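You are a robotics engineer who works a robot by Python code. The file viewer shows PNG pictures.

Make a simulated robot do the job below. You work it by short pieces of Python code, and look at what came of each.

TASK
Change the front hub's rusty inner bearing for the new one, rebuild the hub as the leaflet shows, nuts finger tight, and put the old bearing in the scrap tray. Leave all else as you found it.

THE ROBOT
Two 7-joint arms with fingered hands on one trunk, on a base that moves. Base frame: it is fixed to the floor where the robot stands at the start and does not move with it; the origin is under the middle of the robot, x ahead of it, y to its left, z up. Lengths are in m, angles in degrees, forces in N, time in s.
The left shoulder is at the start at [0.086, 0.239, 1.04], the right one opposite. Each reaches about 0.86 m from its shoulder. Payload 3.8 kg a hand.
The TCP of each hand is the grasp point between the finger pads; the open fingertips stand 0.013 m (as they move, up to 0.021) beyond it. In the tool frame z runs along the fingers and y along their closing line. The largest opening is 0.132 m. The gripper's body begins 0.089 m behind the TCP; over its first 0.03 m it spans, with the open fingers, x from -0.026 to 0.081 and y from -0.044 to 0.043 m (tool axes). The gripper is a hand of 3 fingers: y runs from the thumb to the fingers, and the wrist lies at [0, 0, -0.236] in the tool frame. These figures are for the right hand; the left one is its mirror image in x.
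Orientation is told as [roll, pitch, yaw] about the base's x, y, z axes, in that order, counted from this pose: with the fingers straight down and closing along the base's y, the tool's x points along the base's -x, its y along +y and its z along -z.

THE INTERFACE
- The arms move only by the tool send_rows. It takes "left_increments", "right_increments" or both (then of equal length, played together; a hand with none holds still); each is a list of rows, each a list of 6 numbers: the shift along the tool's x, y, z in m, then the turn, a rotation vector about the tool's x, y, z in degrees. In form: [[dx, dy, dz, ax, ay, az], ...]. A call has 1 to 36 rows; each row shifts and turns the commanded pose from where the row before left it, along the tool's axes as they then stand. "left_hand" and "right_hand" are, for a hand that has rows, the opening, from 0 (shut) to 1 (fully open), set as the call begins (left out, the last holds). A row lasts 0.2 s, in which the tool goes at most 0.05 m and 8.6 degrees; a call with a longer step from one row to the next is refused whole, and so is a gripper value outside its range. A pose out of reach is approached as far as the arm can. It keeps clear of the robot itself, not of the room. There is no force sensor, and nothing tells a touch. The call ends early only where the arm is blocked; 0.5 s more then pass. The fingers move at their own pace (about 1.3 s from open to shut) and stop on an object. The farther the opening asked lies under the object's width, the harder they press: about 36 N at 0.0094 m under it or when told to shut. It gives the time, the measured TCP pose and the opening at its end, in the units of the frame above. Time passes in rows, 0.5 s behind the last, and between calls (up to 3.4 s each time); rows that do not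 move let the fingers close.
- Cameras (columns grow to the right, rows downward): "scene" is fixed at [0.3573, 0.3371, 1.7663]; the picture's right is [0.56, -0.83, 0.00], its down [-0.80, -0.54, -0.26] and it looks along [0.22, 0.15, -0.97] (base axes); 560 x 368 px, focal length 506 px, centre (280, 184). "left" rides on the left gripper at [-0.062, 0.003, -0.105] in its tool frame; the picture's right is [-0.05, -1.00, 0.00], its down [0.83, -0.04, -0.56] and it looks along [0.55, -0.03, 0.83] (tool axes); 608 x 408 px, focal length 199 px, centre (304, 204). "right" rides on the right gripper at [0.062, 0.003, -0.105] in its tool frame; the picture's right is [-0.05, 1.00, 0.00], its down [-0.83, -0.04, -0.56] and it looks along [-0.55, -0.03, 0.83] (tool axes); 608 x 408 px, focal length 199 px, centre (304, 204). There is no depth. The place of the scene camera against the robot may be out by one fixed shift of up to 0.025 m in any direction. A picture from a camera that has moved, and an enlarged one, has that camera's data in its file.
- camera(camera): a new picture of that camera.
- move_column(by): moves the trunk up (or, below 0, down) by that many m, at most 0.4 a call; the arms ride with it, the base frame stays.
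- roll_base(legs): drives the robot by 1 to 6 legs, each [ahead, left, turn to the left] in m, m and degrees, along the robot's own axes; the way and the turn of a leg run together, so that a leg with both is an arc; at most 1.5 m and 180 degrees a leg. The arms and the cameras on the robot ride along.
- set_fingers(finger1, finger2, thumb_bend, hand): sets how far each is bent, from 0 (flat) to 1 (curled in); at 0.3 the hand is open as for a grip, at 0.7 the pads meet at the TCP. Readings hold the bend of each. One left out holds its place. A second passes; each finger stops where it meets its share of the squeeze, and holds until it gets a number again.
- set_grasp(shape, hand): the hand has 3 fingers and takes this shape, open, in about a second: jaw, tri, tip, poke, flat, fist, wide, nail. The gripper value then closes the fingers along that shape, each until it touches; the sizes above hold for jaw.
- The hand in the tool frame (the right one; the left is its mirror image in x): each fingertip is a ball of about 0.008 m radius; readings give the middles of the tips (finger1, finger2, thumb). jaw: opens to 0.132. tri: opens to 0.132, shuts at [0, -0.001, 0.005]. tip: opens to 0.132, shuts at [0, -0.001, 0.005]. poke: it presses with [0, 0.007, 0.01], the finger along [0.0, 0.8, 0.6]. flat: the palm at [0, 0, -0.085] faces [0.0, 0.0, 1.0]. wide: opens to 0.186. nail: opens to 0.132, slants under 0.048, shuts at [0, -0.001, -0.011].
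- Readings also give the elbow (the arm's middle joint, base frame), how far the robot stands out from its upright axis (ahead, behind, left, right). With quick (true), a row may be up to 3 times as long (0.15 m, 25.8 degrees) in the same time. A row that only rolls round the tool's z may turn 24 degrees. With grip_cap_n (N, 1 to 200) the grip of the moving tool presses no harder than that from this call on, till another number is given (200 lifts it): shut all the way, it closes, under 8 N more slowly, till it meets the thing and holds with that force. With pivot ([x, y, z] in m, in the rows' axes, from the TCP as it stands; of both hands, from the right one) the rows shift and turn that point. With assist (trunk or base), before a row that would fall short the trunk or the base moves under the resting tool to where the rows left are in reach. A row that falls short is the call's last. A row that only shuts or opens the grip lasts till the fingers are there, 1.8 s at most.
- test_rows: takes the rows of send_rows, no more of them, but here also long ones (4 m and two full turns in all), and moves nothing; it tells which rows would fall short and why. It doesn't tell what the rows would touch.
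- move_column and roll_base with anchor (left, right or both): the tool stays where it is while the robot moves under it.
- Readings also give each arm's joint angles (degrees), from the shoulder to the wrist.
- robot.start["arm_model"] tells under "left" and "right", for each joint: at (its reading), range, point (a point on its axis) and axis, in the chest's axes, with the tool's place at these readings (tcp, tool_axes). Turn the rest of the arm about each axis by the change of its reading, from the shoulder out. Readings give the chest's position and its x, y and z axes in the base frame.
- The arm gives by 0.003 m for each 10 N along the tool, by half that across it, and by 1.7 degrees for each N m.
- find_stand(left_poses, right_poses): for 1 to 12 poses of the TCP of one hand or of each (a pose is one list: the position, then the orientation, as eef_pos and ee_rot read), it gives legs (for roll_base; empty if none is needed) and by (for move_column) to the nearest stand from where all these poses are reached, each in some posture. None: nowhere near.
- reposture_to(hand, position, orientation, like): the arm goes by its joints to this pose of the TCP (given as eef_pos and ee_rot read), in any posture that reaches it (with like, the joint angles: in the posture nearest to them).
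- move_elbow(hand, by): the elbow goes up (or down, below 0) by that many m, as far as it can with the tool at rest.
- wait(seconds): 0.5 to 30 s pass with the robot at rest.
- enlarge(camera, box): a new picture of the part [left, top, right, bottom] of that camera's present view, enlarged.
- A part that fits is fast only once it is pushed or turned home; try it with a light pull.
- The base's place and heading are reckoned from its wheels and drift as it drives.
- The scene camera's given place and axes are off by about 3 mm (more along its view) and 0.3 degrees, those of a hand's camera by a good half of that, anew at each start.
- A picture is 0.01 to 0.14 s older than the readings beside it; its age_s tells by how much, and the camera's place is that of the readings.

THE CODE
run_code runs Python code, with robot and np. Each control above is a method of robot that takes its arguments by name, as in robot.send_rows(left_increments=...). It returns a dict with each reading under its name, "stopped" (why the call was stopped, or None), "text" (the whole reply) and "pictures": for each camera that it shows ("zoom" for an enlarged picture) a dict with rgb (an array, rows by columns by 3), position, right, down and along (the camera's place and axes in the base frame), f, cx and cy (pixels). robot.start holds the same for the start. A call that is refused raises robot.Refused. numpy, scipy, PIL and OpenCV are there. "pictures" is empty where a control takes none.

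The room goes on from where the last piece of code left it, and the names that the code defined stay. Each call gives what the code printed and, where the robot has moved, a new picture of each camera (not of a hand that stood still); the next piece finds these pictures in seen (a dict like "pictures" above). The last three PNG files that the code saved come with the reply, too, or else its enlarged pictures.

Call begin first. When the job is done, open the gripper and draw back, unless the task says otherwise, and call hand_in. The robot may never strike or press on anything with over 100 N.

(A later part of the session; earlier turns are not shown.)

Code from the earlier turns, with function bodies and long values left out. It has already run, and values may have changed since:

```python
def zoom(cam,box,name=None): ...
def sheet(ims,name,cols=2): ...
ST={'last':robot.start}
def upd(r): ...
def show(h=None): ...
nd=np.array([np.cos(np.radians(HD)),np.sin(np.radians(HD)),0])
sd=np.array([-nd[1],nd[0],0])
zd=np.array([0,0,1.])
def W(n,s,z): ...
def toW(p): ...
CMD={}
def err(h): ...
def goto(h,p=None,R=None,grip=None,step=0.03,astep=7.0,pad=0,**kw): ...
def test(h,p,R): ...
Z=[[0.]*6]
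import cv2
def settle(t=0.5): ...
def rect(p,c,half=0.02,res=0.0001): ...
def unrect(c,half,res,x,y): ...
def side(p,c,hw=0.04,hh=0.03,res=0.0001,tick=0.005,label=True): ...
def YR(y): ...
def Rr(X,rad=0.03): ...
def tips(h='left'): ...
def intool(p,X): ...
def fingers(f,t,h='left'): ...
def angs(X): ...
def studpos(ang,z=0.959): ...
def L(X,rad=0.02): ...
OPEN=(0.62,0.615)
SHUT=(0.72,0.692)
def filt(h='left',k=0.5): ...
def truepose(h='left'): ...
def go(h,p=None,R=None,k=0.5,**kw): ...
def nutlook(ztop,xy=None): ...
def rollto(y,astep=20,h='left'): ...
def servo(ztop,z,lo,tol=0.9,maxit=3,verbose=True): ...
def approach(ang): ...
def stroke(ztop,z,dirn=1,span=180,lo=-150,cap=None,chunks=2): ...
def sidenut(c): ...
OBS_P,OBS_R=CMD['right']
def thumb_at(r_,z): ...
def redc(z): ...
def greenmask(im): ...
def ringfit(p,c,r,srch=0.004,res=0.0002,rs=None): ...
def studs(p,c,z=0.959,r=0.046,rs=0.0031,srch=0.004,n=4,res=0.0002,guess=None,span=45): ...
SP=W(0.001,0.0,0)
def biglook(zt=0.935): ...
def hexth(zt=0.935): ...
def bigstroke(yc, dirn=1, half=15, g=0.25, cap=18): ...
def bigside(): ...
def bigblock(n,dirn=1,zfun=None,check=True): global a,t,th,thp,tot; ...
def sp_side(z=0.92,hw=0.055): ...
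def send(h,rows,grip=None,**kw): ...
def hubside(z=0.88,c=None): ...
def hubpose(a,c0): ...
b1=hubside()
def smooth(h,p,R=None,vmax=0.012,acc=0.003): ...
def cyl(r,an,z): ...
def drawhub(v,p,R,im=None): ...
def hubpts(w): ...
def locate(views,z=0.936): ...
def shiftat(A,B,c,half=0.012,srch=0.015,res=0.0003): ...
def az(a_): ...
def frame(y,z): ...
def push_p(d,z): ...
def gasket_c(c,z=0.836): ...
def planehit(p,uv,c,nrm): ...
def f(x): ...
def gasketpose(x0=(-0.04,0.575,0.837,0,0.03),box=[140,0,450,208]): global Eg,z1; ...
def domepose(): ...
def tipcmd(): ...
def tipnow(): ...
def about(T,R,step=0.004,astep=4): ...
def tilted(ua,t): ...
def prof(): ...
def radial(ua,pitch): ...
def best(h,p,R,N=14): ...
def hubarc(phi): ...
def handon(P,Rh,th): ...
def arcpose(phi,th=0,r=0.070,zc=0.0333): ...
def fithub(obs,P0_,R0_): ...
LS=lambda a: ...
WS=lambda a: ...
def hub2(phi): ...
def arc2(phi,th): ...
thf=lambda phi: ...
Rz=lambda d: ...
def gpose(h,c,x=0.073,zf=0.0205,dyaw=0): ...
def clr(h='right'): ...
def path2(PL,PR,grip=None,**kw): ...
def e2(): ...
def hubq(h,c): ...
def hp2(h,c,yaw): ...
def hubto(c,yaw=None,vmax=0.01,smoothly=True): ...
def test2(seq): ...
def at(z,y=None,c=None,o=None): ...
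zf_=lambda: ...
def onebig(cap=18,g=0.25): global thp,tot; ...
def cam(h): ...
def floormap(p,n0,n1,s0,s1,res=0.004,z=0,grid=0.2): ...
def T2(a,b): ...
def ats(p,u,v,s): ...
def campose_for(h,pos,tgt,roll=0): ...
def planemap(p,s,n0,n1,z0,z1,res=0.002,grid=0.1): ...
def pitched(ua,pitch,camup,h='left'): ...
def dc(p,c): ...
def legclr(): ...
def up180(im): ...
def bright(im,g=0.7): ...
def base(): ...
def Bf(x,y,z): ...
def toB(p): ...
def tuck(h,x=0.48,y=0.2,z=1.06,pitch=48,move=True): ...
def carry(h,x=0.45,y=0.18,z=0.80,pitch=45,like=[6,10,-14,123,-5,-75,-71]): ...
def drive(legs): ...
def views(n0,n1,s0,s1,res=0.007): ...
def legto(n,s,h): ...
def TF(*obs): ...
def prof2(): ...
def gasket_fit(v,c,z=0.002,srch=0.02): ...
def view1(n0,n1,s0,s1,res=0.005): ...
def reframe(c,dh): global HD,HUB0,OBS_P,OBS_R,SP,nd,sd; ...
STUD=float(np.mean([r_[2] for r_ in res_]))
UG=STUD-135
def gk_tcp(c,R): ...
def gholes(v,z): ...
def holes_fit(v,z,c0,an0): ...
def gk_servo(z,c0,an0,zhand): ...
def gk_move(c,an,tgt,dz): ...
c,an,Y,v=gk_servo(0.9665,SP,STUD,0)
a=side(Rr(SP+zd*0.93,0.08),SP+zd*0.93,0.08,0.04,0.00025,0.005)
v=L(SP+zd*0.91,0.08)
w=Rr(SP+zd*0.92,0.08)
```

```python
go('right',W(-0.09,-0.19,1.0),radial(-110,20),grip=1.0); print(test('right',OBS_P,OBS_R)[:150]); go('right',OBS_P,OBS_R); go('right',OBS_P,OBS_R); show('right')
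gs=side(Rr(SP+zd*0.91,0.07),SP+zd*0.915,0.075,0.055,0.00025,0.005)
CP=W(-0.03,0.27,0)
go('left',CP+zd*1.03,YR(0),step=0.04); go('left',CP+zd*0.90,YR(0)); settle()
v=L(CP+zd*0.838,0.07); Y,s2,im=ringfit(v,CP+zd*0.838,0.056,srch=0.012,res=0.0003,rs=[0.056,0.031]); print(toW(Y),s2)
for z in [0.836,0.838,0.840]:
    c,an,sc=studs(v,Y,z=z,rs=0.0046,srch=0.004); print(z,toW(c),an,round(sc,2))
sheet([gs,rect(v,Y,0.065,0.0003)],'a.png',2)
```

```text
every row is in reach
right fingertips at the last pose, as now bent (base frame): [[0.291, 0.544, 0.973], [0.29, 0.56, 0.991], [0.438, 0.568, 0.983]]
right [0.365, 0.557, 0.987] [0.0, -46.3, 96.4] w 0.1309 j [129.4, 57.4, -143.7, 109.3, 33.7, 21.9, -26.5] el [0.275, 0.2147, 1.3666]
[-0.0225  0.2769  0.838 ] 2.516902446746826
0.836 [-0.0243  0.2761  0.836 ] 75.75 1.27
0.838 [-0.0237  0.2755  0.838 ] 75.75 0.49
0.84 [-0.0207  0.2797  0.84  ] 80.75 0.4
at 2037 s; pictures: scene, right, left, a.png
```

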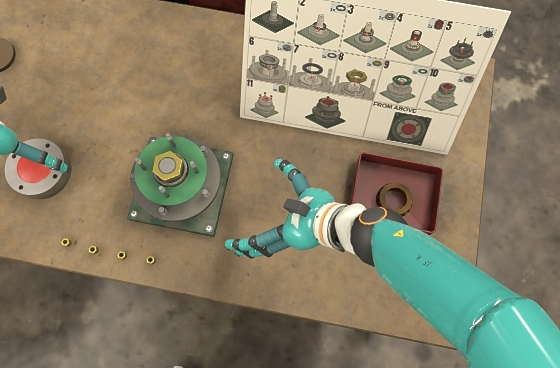

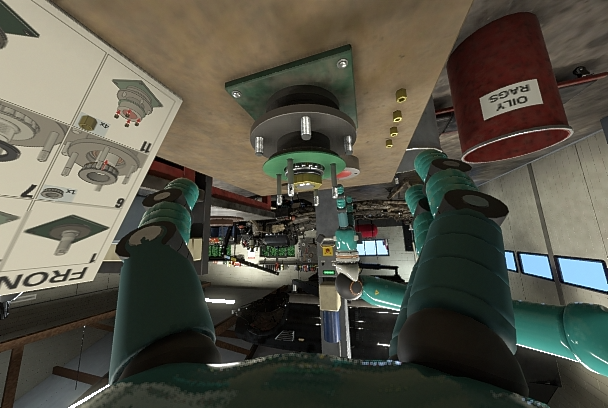

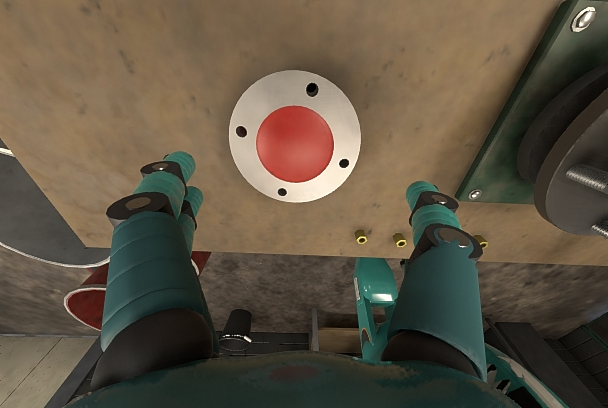

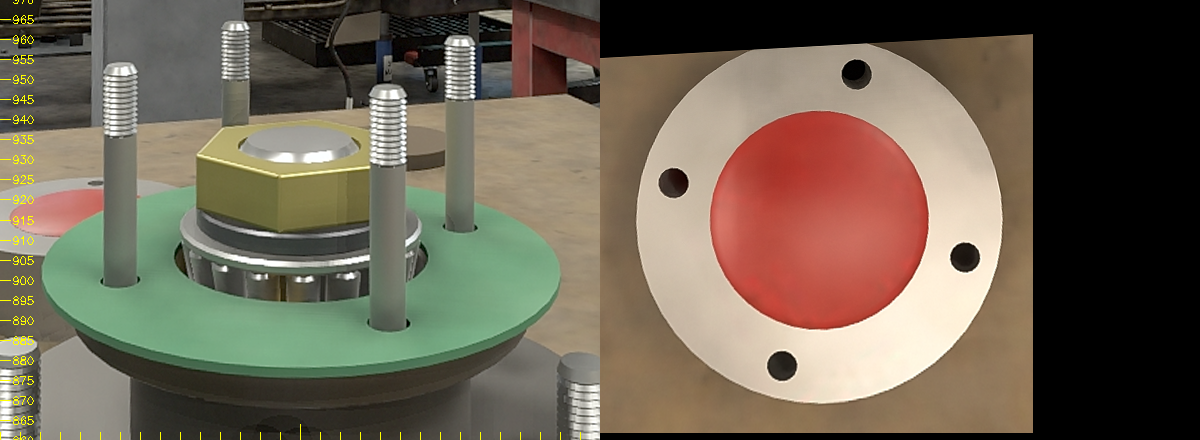

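```python
CP=W(-0.0245,0.276,0); YK=30.75
go('left',CP+zd*0.86,YR(YK)); go('left',CP+zd*0.8245,YR(YK),step=0.01); go('left',CP+zd*0.8245,YR(YK)); print(err('left'))
go('left',grip=0.70,pad=3,grip_cap_n=36); print(tips().round(1).tolist(),err('left'))
go('left',CP+zd*0.85,YR(YK),step=0.005); settle(); print(tips().round(1).tolist(),err('left'))
T=truepose()[0]; v=L(T+zd*0.01,0.07)
for dz in [0.008,0.010,0.012,0.014]:
    c,an,sc=studs(v,T,z=T[2]+dz,rs=0.0046,srch=0.005,guess=75.75,span=8); print(dz,intool(v,c).round(1),an,round(sc,2))
sheet([v['rgb'],side(Rr(T,0.08),T,0.08,0.05,0.00027,0.005)],'a.png',2)
```

```text
(array([-0.1642, -0.2447, -0.3   ]), array([-0.0395,  0.0306,  0.0018]))
[[-12.5, 59.0, 5.0], [11.7, 59.0, 5.6], [-0.1, -60.6, 5.9]] (array([-0.2321,  0.1776,  0.25  ]), array([ 0.0109,  0.0548, -0.0492]))
[[-12.5, 59.0, 5.0], [11.7, 59.0, 5.6], [-0.1, -60.6, 5.9]] (array([-0.1142,  0.7053,  0.05  ]), array([ 0.1798, -0.0132, -0.0979]))
0.008 [ 0.5  0.3 -8. ] 76.0 0.67
0.01 [ -0.6   0.2 -10. ] 75.75 1.04
0.012 [  1.6  -2.  -12. ] 80.5 0.33
0.014 [  0.5  -0.5 -14. ] 79.5 0.3
at 2043 s; pictures: scene, left, a.png
```

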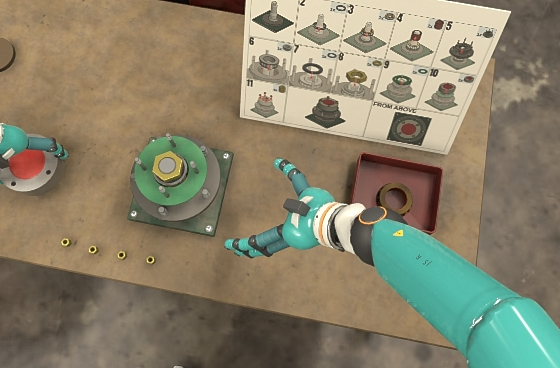

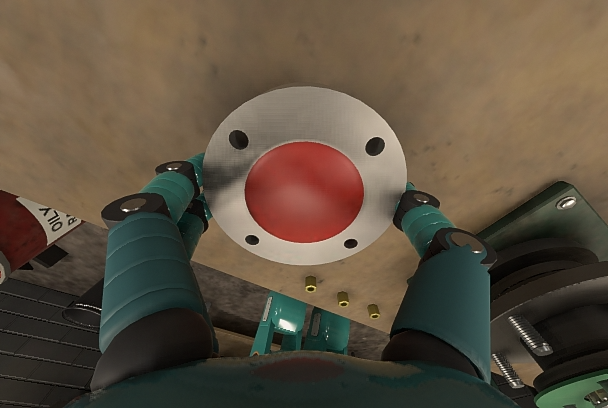

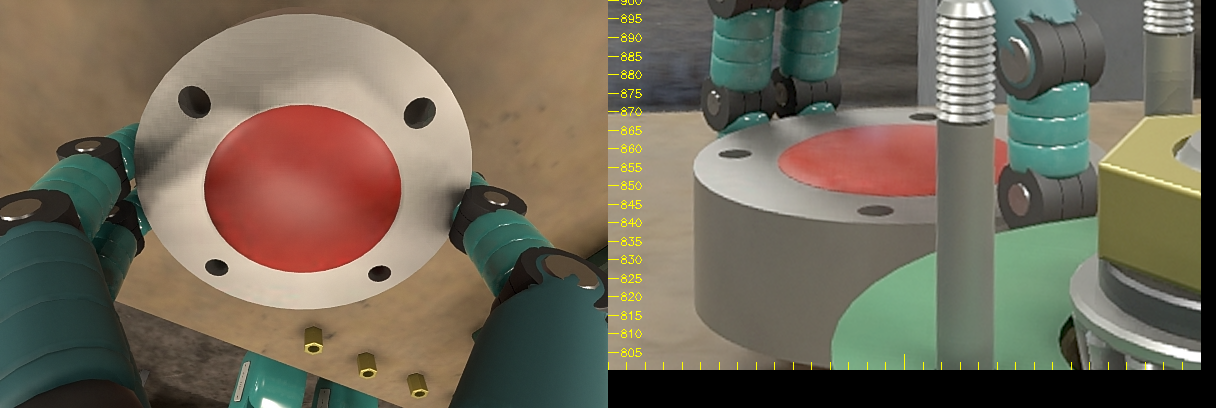

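```python
o_tool=np.array([-0.0003,0.0002,0]); YC=STUD+45
smooth('left',CP+zd*1.01,YR(YK),vmax=0.02); smooth('left',*at(1.01,YC),vmax=0.02); filt('left')
go('left',*at(0.995,YC),step=0.006); go('left',*at(0.991,YC)); settle(); print(err('left'),tips()[:,1])
T=truepose()[0]; v=L(T+zd*0.01,0.07)
c,an,sc=studs(v,T,z=T[2]+0.0097,rs=0.0046,srch=0.005,guess=STUD,span=8); print(toW(c),intool(v,c).round(1),an,round(sc,2))
w=Rr(SP+zd*0.97,0.075)
sheet([v['rgb'],side(w,SP+zd*0.965,0.075,0.055,0.0002,0.005)],'a.png',2)
```

```text
(array([-0.543 ,  0.0102, -0.6   ]), array([-0.0961,  0.0277, -0.0231])) [ 59.   59.  -60.6]
[0.0006 0.0005 0.9997] [-0.7  0.1 -9.7] 7.75 1.16
at 2053 s; pictures: scene, left, a.png
```

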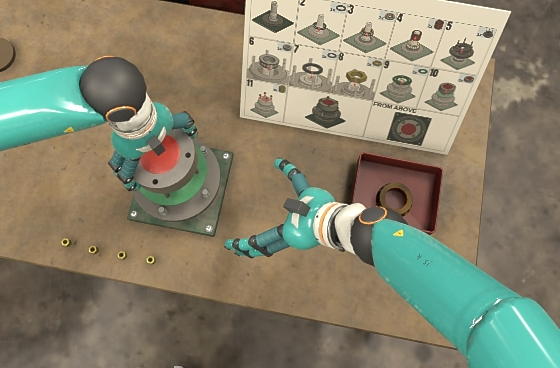

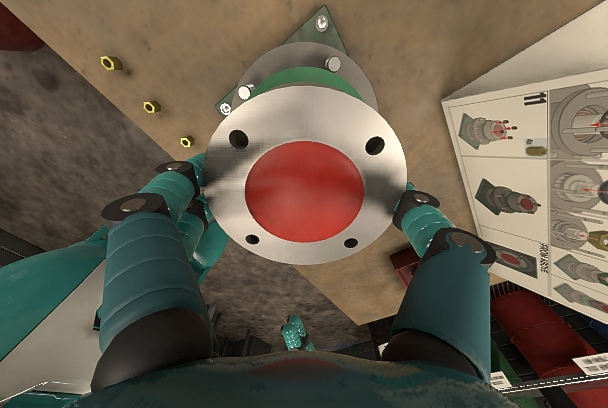

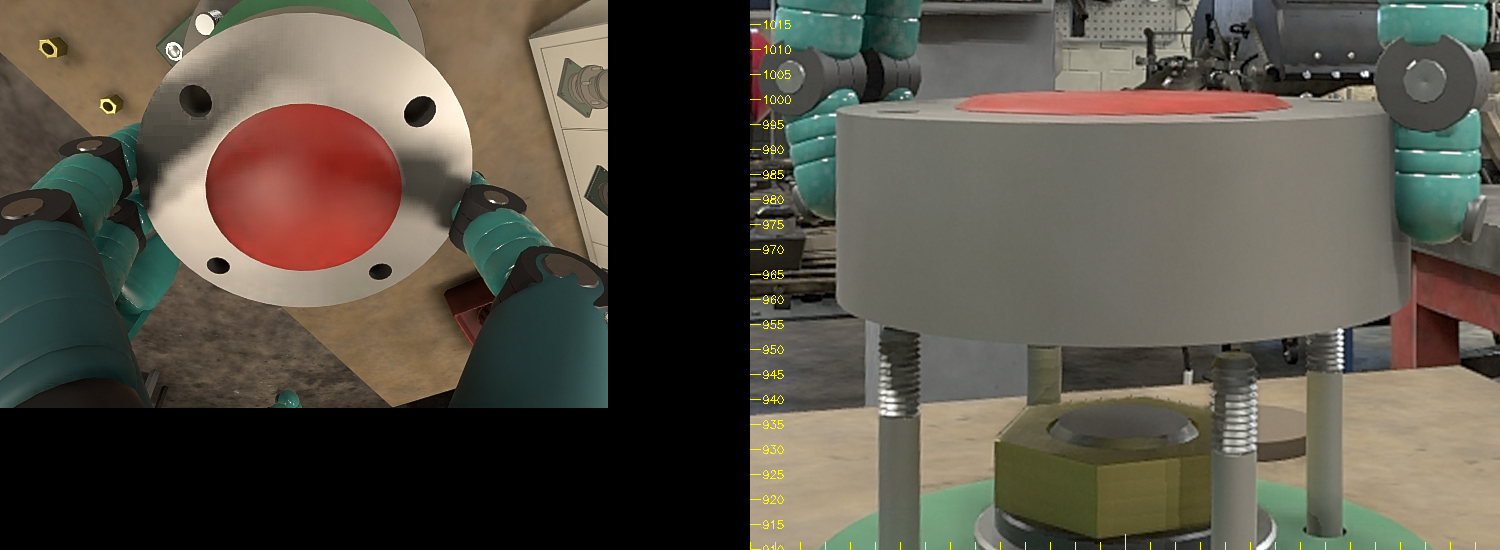

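```python
ims=[]
for z in [0.988,0.985,0.982,0.979,0.975]:
    goto('left',*at(z,YC),step=0.002)
    print(z,err('left')[0].round(1),err('left')[1].round(1),ST['last']['left_grip_width'])
    if err('left')[0][2]>1.8: break
a=Rr(SP+zd*0.955,0.07); sheet([side(a,SP+zd*0.95,0.07,0.05,0.0002), L(SP+zd*0.96,0.07)['rgb']],'a.png')
```

```text
0.988 [-1.  -1.2  1.2] [-0.2  0.2 -0. ] 0.1023
0.985 [-1.7 -0.7  1.2] [-0.2  0.2 -0. ] 0.1023
0.982 [-0.1 -0.9  1.2] [-0.2  0.2 -0. ] 0.1023
0.979 [ 0.1 -0.2  3.2] [-0.2  0.2 -0. ] 0.1023
at 2057 s; pictures: scene, left, a.png
```

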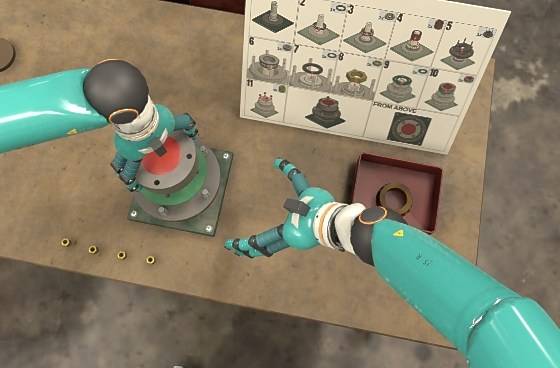

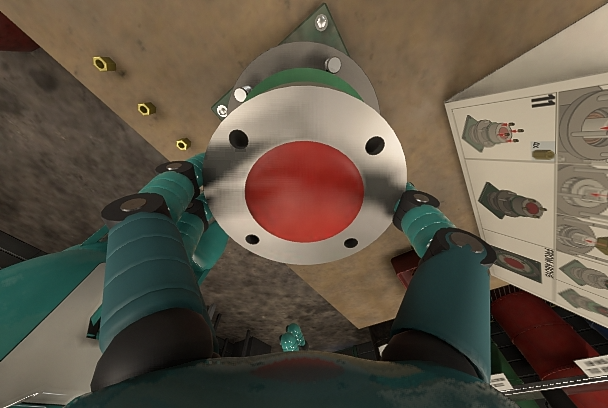

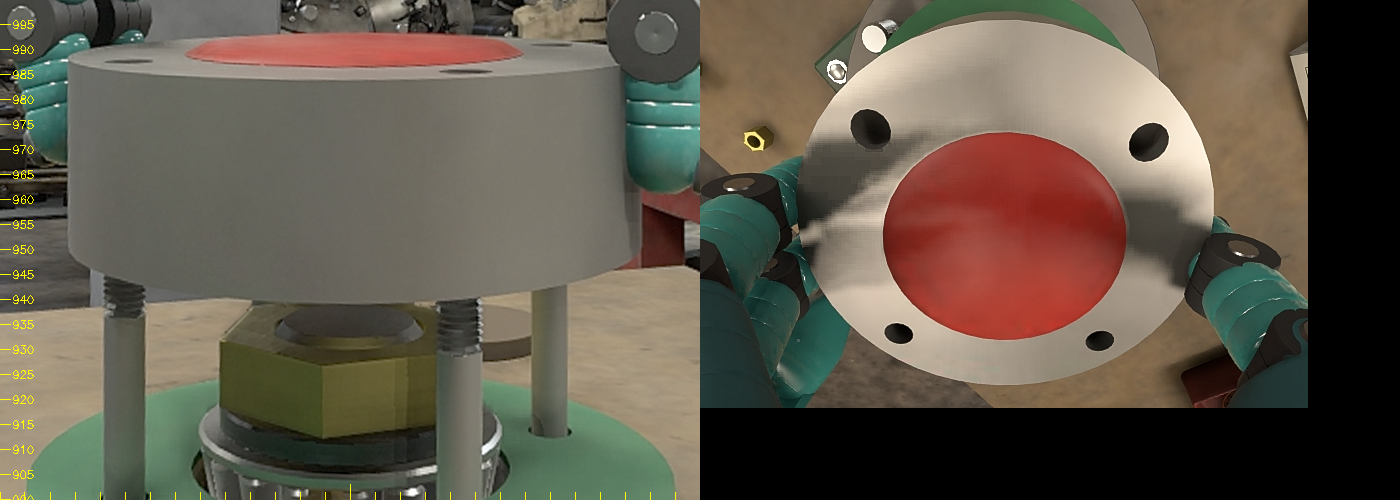

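```python
settle(); print(err('left'))
for z in [0.976,0.972,0.968,0.963,0.958]:
    goto('left',*at(z,YC),step=0.002)
    print(z,err('left')[0].round(1),err('left')[1].round(1),ST['last']['left_grip_width'])
    if err('left')[0][2]>3.5: break
a=Rr(SP+zd*0.945,0.07); sheet([side(a,SP+zd*0.94,0.07,0.05,0.0002), L(SP+zd*0.96,0.07)['rgb']],'a.png')
```

```text
(array([ 0.1139, -1.0797,  0.6   ]), array([-0.1645,  0.1515, -0.0466]))
0.976 [-0.4 -0.8  1.8] [-0.2  0.2 -0. ] 0.1023
0.972 [ 0.9 -0.1  0.7] [-0.2  0.2 -0. ] 0.1023
0.968 [0.5 0.3 1.6] [-0.1  0.2 -0. ] 0.1023
0.963 [-1.   0.1  1.1] [-0.2  0.2 -0. ] 0.1023
0.958 [-1.4  0.   1.5] [-0.2  0.2 -0. ] 0.1023
at 2062 s; pictures: scene, left, a.png
```

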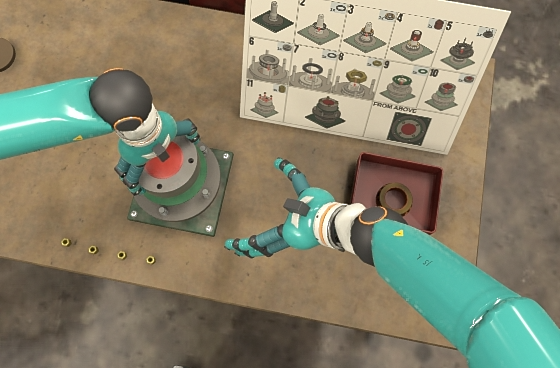

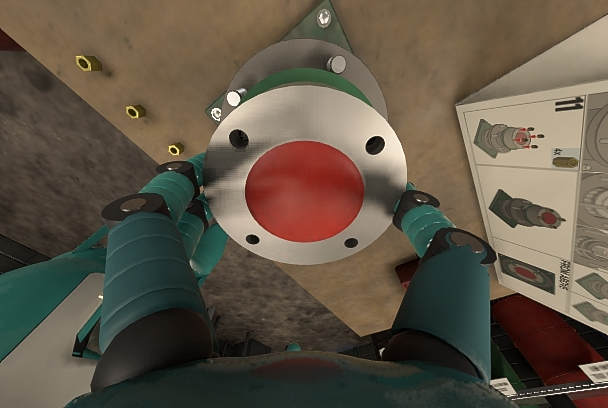

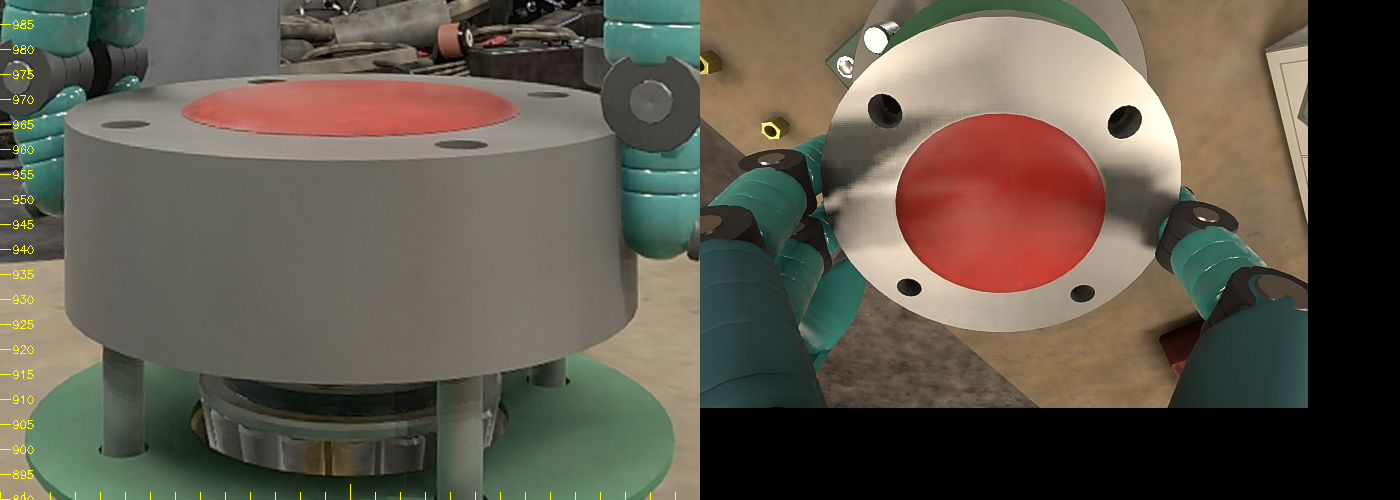

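```python
for z in [0.953,0.948,0.943,0.939,0.936,0.934]:
    goto('left',*at(z,YC),step=0.002)
    print(z,err('left')[0].round(1),err('left')[1].round(1),ST['last']['left_grip_width'])
    if err('left')[0][2]>3.5: break
a=Rr(SP+zd*0.93,0.07); sheet([side(a,SP+zd*0.925,0.07,0.05,0.0002), L(SP+zd*0.95,0.07)['rgb']],'a.png')
```

```text
0.953 [-1.2 -0.2  1.4] [-0.1  0.1 -0. ] 0.1023
0.948 [-1.  -0.3  1.9] [-0.2  0.2 -0. ] 0.1022
0.943 [-0.4 -0.2  0.7] [-0.1  0.2 -0. ] 0.1022
0.939 [-1.  -0.1  1.7] [-0.2  0.2 -0. ] 0.1022
0.936 [-0.3  0.5  1. ] [-0.2  0.2 -0. ] 0.1022
0.934 [ 0.6 -0.6  1. ] [-0.2  0.2 -0. ] 0.1022
at 2066 s; pictures: scene, left, a.png
```

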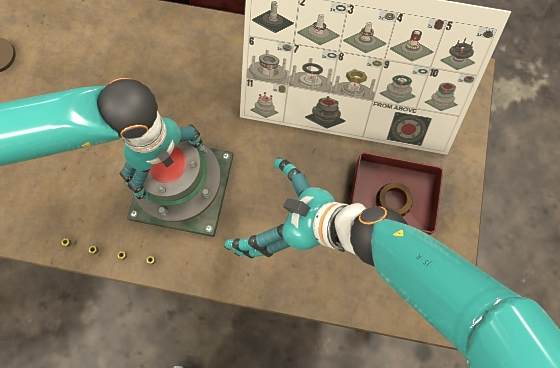

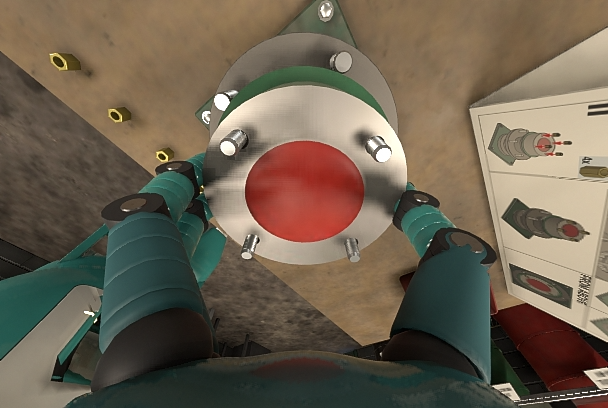

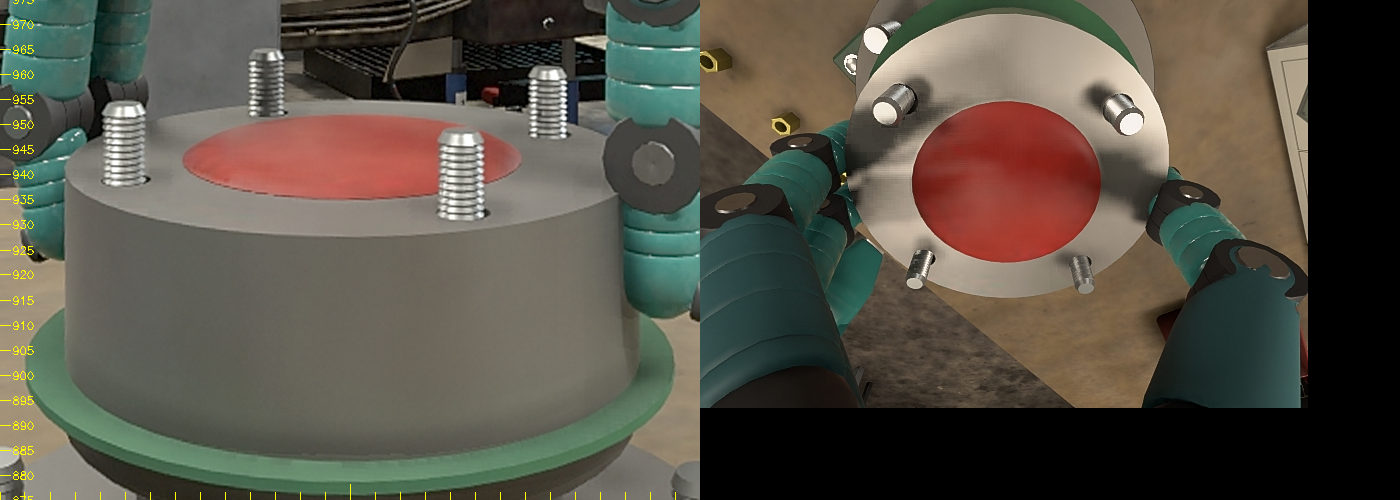

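```python
goto('left',*at(0.9325,YC),step=0.002); print(err('left')[0].round(1))
b0=side(Rr(SP+zd*0.93,0.07),SP+zd*0.925,0.07,0.05,0.0002)
send('left',[Z]*4,0.85); send('left',[Z]*3,1.0); filt()
b1=side(Rr(SP+zd*0.93,0.07),SP+zd*0.925,0.07,0.05,0.0002)
go('left',at(1.0,YC)[0],step=0.015)
v=L(SP+zd*0.955,0.07); c,an,sc=studs(v,SP); print(toW(c)-toW(SP),an,sc)
sheet([b0,b1,v['rgb']],'a.png'); show()
```

```text
[ 0.4 -0.6  2.2]
Traceback (most recent call last):
  File "code259", line 3, in <module>
    send('left',[Z]*4,0.85); send('left',[Z]*3,1.0); filt()
    ~~~~^^^^^^^^^^^^^^^^^^^
  File "code84", line 6, in send
    r=upd(robot.send_rows(**a,**kw))
          ~~~~~~~~~~~~~~~^^^^^^^^^^
Refused: a row must be a list of 6 entries
at 2066 s; pictures: scene, 2191_zoom.png
```

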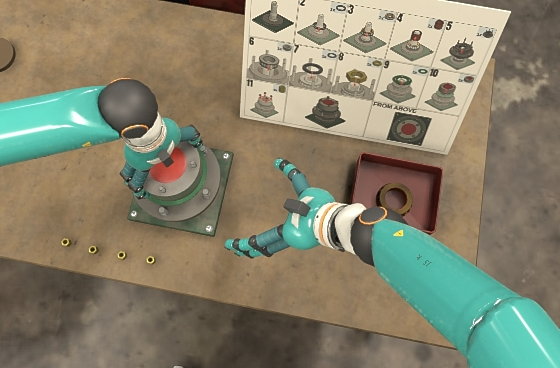

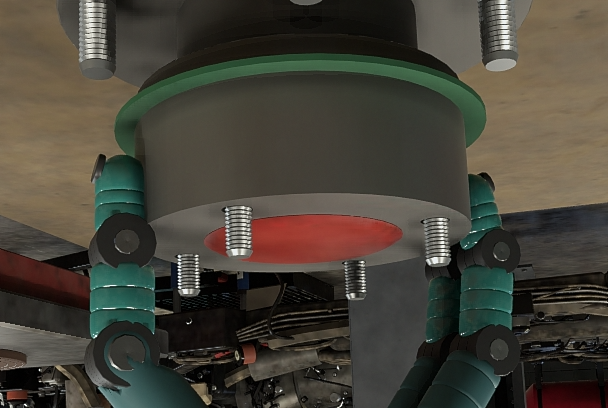

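```python
print(Z)
ZR=[0.]*6
send('left',[ZR]*4,0.85); send('left',[ZR]*3,1.0); filt()
b1=side(Rr(SP+zd*0.93,0.07),SP+zd*0.925,0.07,0.05,0.0002)
go('left',at(1.0,YC)[0],step=0.015)
v=L(SP+zd*0.955,0.07); c,an,sc=studs(v,SP); print(toW(c)-toW(SP),an,sc)
sheet([b0,b1,v['rgb']],'a.png'); show()
```

```text
[[0.0, 0.0, 0.0, 0.0, 0.0, 0.0]]
[0.0002 0.0006 0.959 ] 8.0 0.44349193572998047
left [0.3438, 0.7341, 1.0008] [0.1, 0.1, 73.9] w 0.1318 j [103.9, 43.8, -84.1, 81.4, -77.0, 84.7, 21.7] el [0.0927, 0.8939, 1.2596]
right [0.3645, 0.5565, 0.9852] [0.0, -46.3, 96.4] w 0.1309 j [129.3, 57.3, -143.7, 109.1, 33.7, 22.0, -26.6] el [0.2764, 0.2131, 1.3653]
at 2071 s; pictures: scene, left, a.png
```

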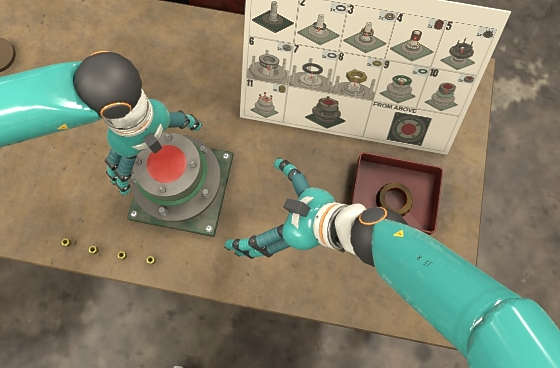

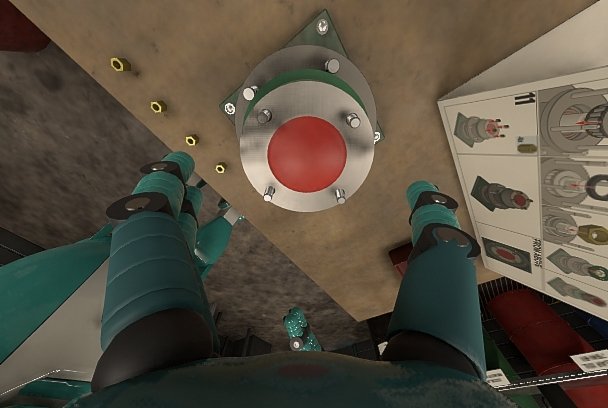

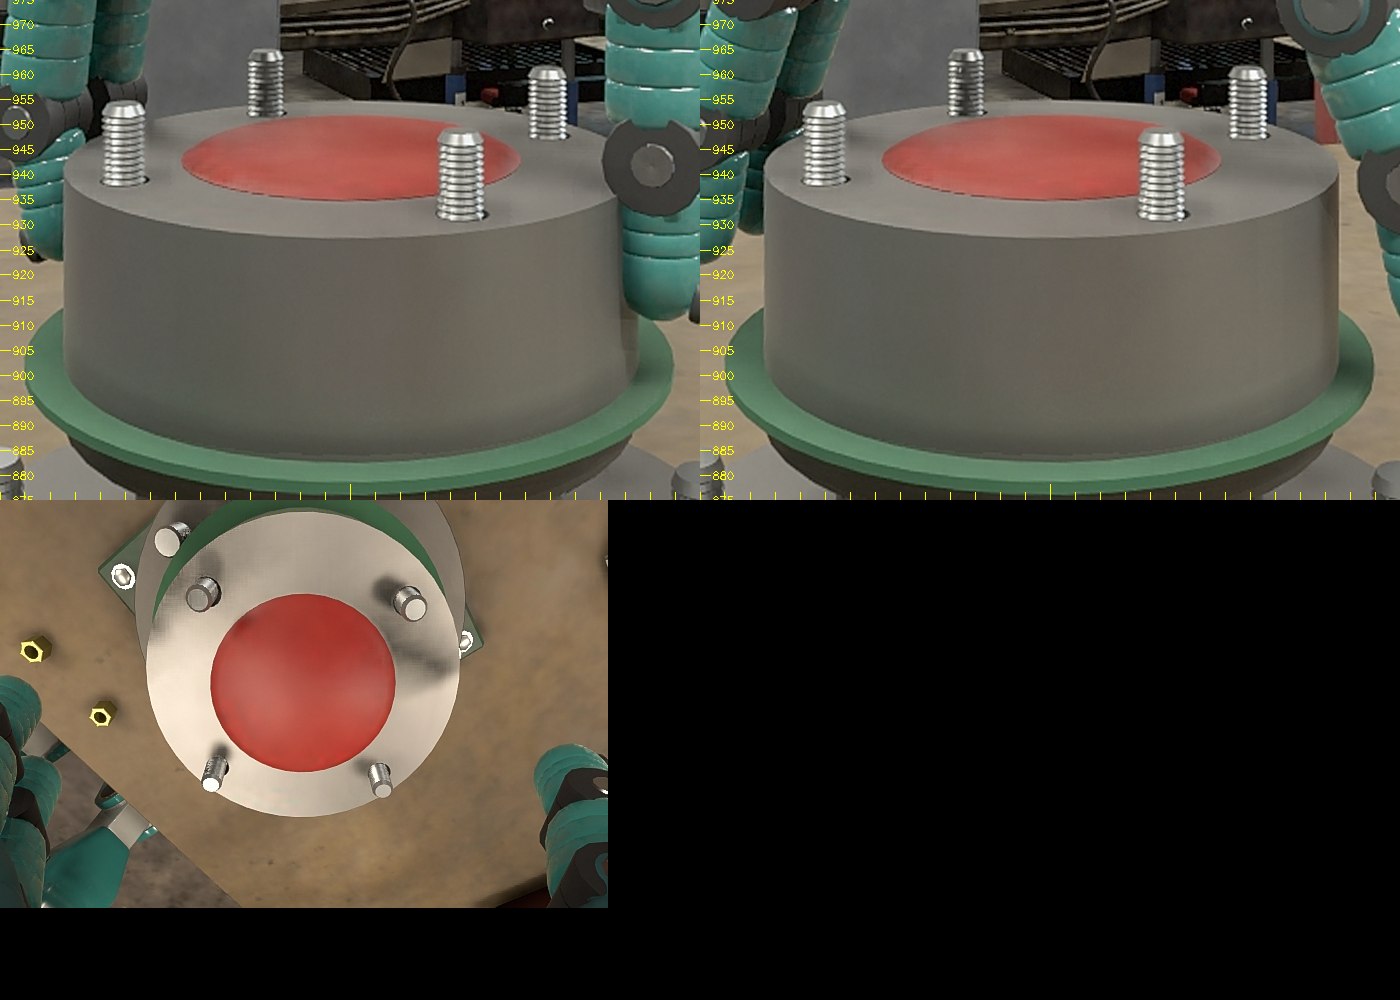

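```python
import linecache
z1=zoom('scene',[240,80,360,135]); z2=zoom('scene',[350,90,460,155]); z3=zoom('left',[445,90,600,290])
sheet([z1['rgb'],z2['rgb'],np.ascontiguousarray(np.rot90(z3['rgb']))],'a.png')
```

```text
at 2071 s; pictures: a.png
```

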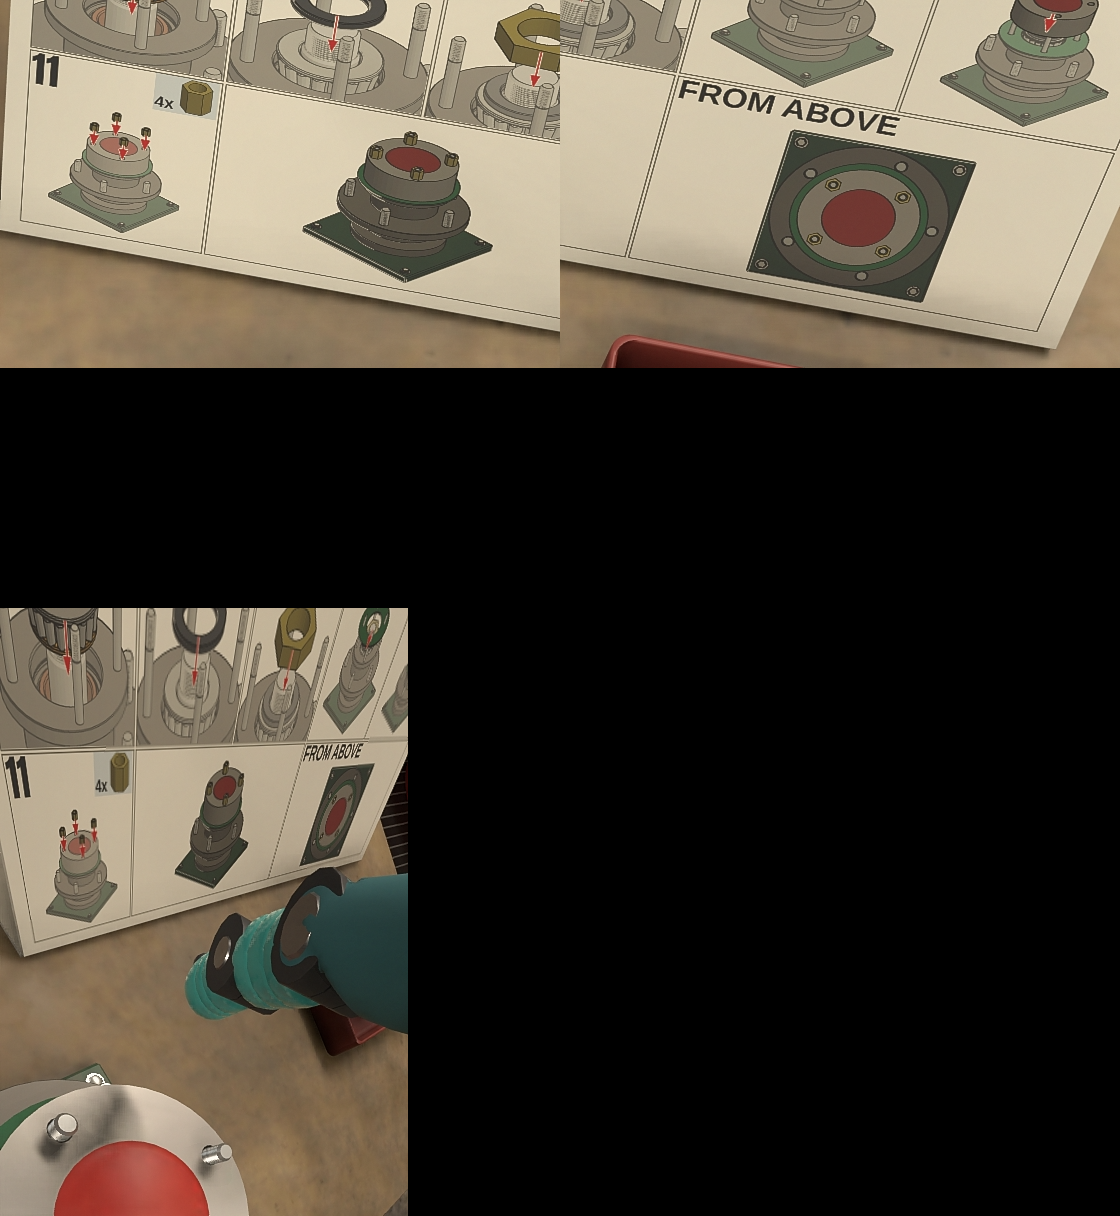

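```python
NUTS=[W(-0.150,0.020,0.8135),W(-0.152,0.076,0.8135),W(-0.152,0.1305,0.8135),W(-0.149,0.186,0.8135)]
STUD=8.0
go('left',CMD['left'][0]+[0,0,0.02])
upd(robot.set_grasp(shape='tri',hand='left')); filt(); fingers(*OPEN); filt(); print(tips().ravel())
send('left',Z,grip_cap_n=12); print(tips().ravel())
c=NUTS[0]
go('left',[c[0],c[1],1.02],YR(90),step=0.03); go('left',[c[0],c[1],0.86],step=0.03); go('left',[c[0],c[1],0.838],step=0.012)
X,t,th,sc,im,a=nutlook(0.8135,c); print(toW(X),t,th,sc)
sheet([a['rgb'],im,side(Rr(c),c+[0,0,0.005],0.03,0.025)],'a.png',3); show('left')
```

```text
[-11.8  21.6   5.9  12.2  23.    6.4   0.9 -26.9   6.5]
[-11.9  20.9   6.   11.2  21.2   4.5  -0.4 -24.1   3.9]
[-0.1498  0.0195  0.8135] [ 0.8592 -1.7191 22.4783] 56.0 4.125399589538574
left [0.1966, 0.6963, 0.8353] [-0.2, -0.2, 111.4] w 0.0313 j [92.6, 49.0, -97.8, 116.5, -99.0, 65.6, 89.2] el [0.0675, 0.9338, 1.1969]
at 2078 s; pictures: scene, left, a.png
```

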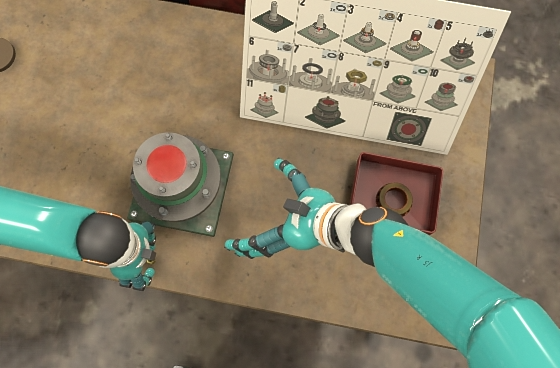

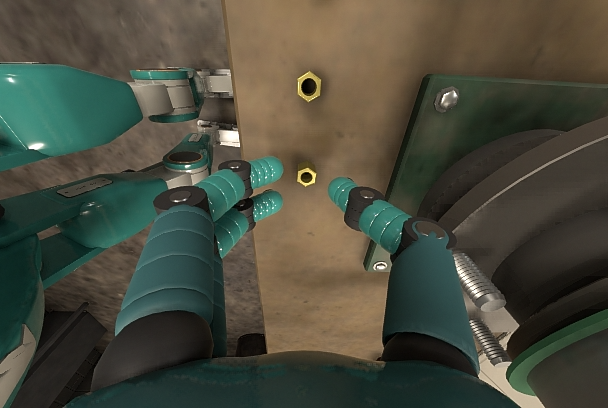

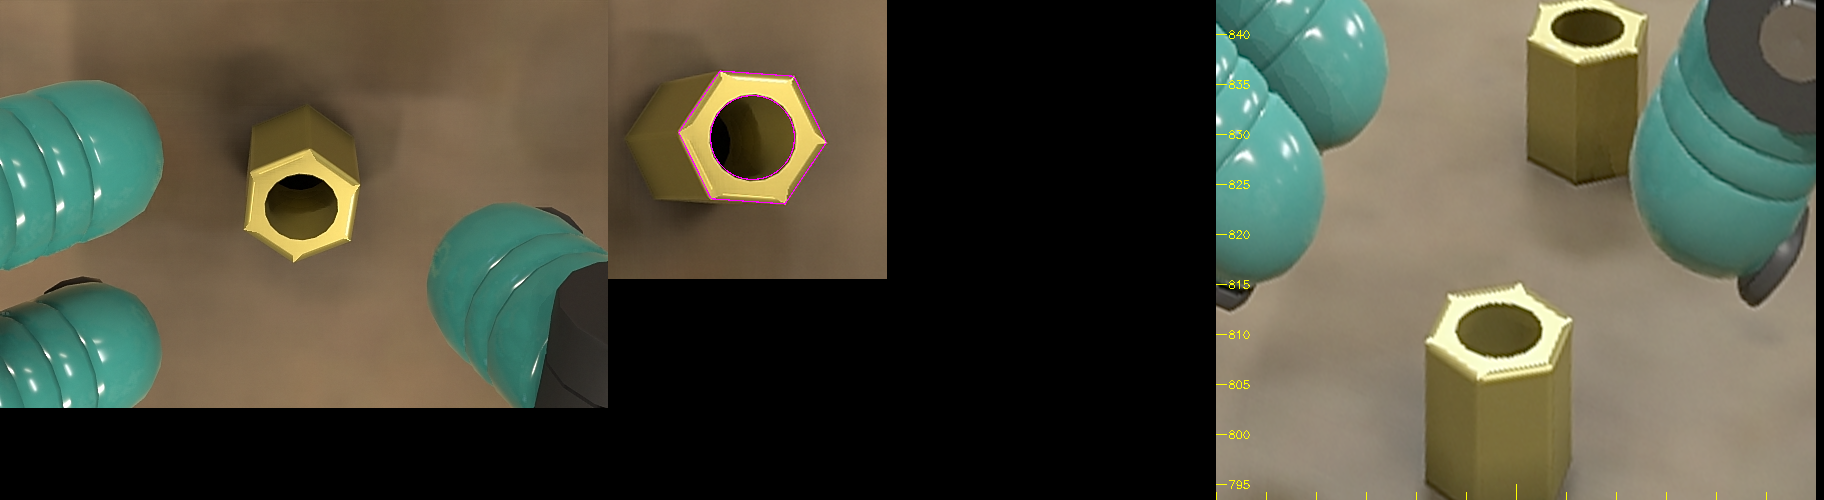

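```python
settle(); filt(); settle(); filt(k=0.3)
X,th,a=servo(0.8135,0.830,60,tol=0.7,maxit=3)
go('left',[*CMD['left'][0][:2],0.8165],step=0.005,k=0.2)
X,th,a=servo(0.8135,0.8165,60,tol=0.7,maxit=2)
b0=side(Rr(c),c+[0,0,-0.003],0.02,0.02)
fingers(*SHUT); settle(); print(tips().ravel(),err('left'))
X,t,th,sc,im,a=nutlook(0.8135); print(t,th,sc)
b1=side(Rr(c),c+[0,0,-0.003],0.02,0.02)
sheet([a['rgb'],b0,b1],'a.png',3)
```

```text
t [ 0.9 -1.5 22.4] th 56.0 sc 4.2 (172.6, 151.55) yaw 90 -> 90
   t [ 0.5 -1.3 17.2] th 56.0 sc 4.0 (172.44, 150.99) yaw 90 -> 90
   t [ 0.5  0.  17. ] th 56.0 sc 4.1 (172.53, 151.42) yaw 90 -> 90
   t [-0.6  1.1  3.5] th 56.0 sc 4.0 (172.51, 152.52) yaw 90 -> 90
   t [-0.2 -0.1  3.1] th 56.0 sc 3.9 (172.41, 151.48) yaw 90 -> 90
[-11.7   4.9   3.8  12.    6.2   3.8   0.4 -11.1   5. ] (array([ 1.4016,  0.2609, -0.23  ]), array([ 0.1512, -0.2198, -0.0466]))
[0.3643 0.9105 2.9118] 16.0 2.2068886756896973
at 2084 s; pictures: scene, left, a.png
```

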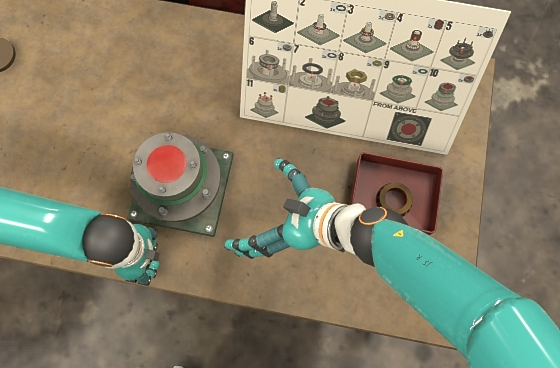

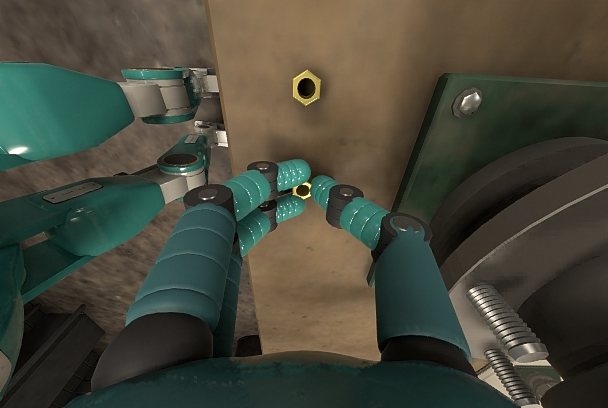

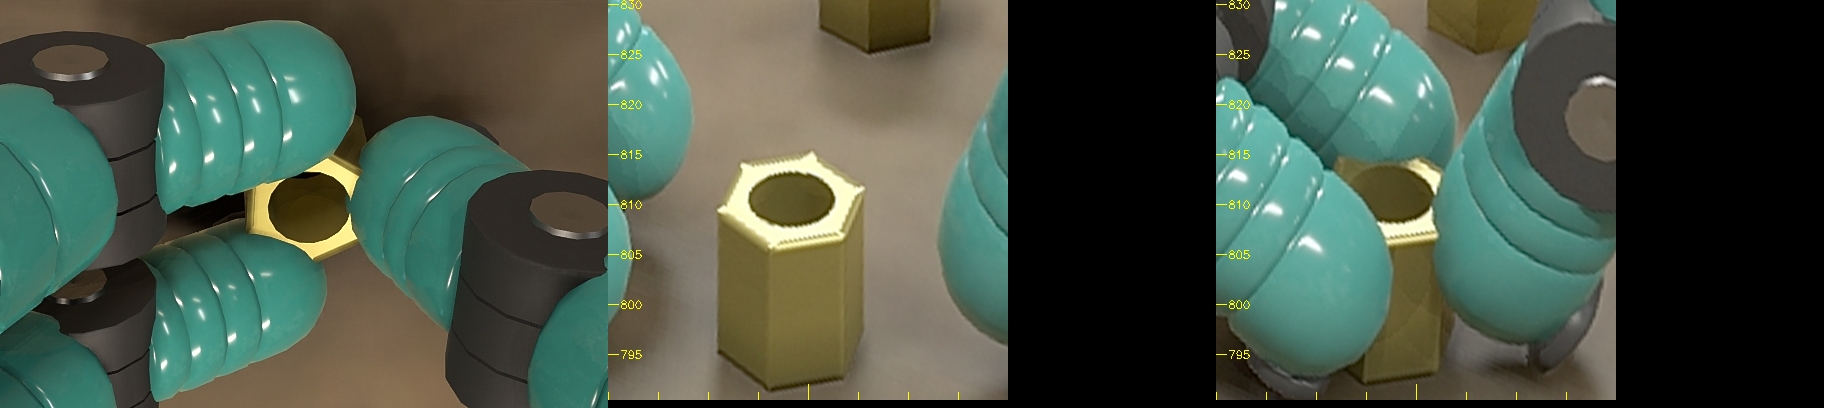

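```python
p=CMD['left'][0].copy()
goto('left',p+[0,0,0.02],step=0.006); print(tips().ravel())
go('left',[p[0],p[1],1.0],step=0.025,k=0.3)
c=studpos(STUD+180)
go('left',c+[0,0,0.041],step=0.025,k=0.3); rollto(170,15); filt(k=0.3)
go('left',c+[0,0,0.028],step=0.01,k=0.3)
def nutintool(dz=0.003):
    p,R=truepose(); g=p+R@[0,0,dz]; a=L(g); X,sc,im=ringfit(a,g,0.0042,srch=0.003,res=0.0001); return intool(a,X),sc,im,a
tn,sc,im,a=nutintool(); print(tn,sc)
v=L(SP+zd*0.959,0.07); cc,an,sc=studs(v,SP,guess=STUD,span=10); print(toW(cc)-toW(SP),an,sc)
sheet([a['rgb'],v['rgb'],side(Rr(c+[0,0,0.01]),c+[0,0,0.01],0.02,0.025),im],'a.png',2)
```

```text
[-11.7   4.9   3.8  12.    6.2   3.8   0.4 -11.1   5. ]
[0.409  0.8916 3.0023] 2.286635637283325
[0.0006 0.0024 0.959 ] 5.25 0.15378808975219727
at 2092 s; pictures: scene, left, a.png
```

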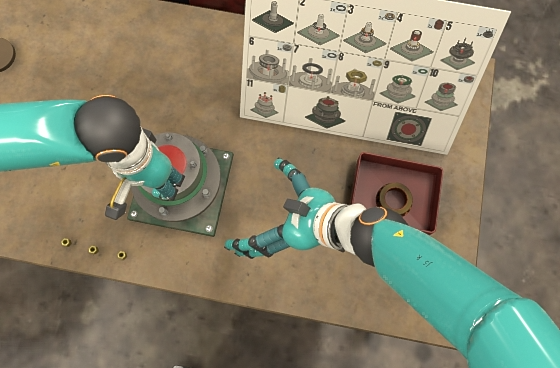

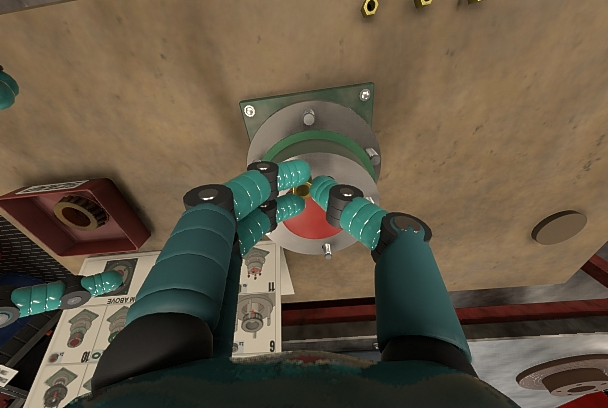

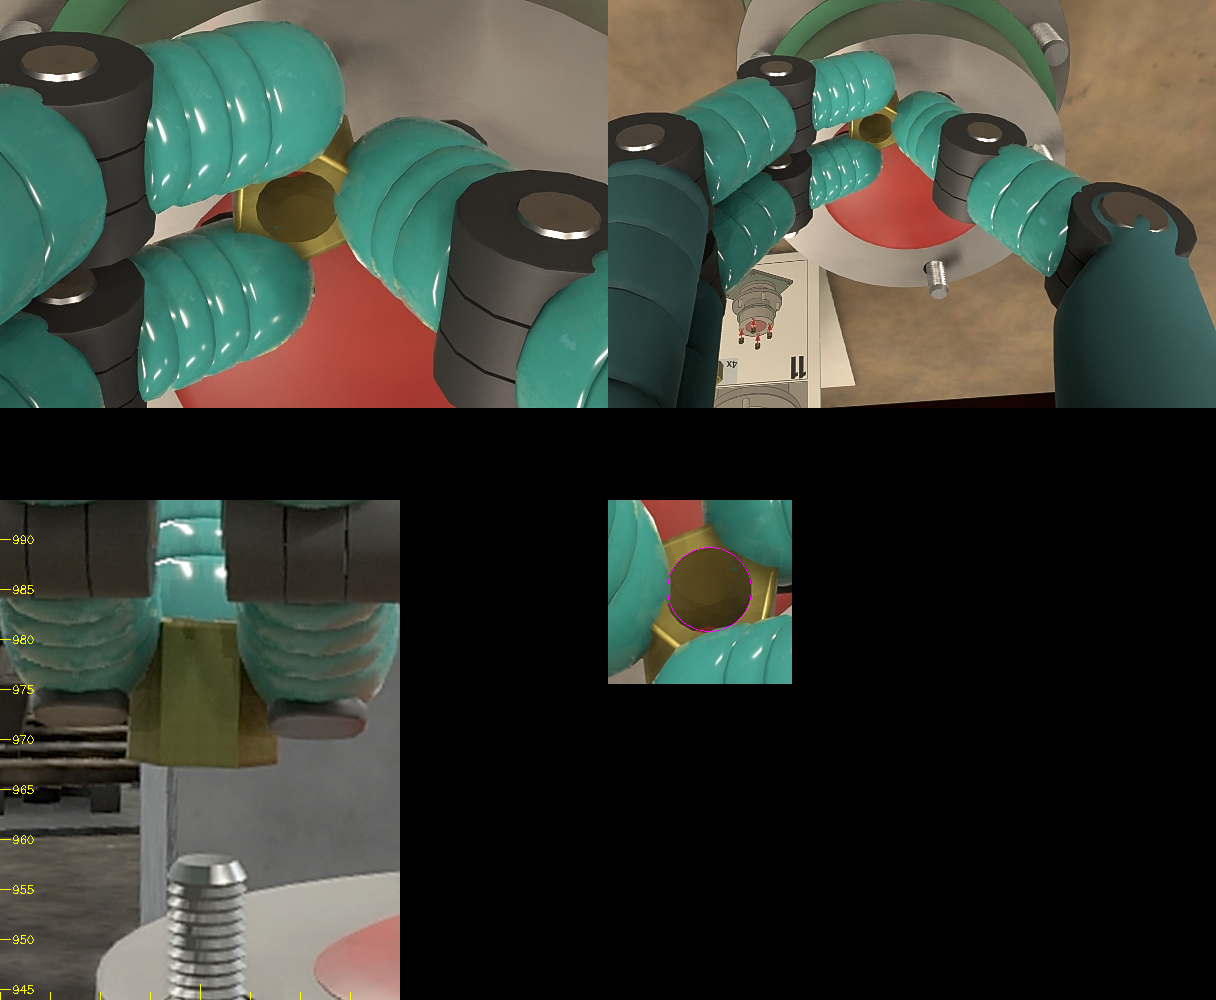

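```python
go('left',c+[0,0,0.075],step=0.015,k=0.3)
def studlook(c,srch=0.004):
    a=L(c); X,sc,im=ringfit(a,c,0.003,srch=srch,res=0.0001); return X,intool(a,X),sc,im,a
X,ts,sc,im,a=studlook(c); print(toW(X)-toW(c),ts,sc,angs(X))
v=L(SP+zd*0.959,0.07); cc,an,sc=studs(v,SP,guess=STUD,span=10); print(toW(cc)-toW(SP),an,sc)
sheet([a['rgb'],v['rgb'],im],'a.png',3)
```

```text
[0.0008 0.0012 0.    ] [ 0.2552 -1.6525 75.0628] 3.65775990486145 (-173.31, 45.11)
[-0.0004  0.0012  0.959 ] 8.0 0.34414124488830566
at 2093 s; pictures: scene, left, a.png
```

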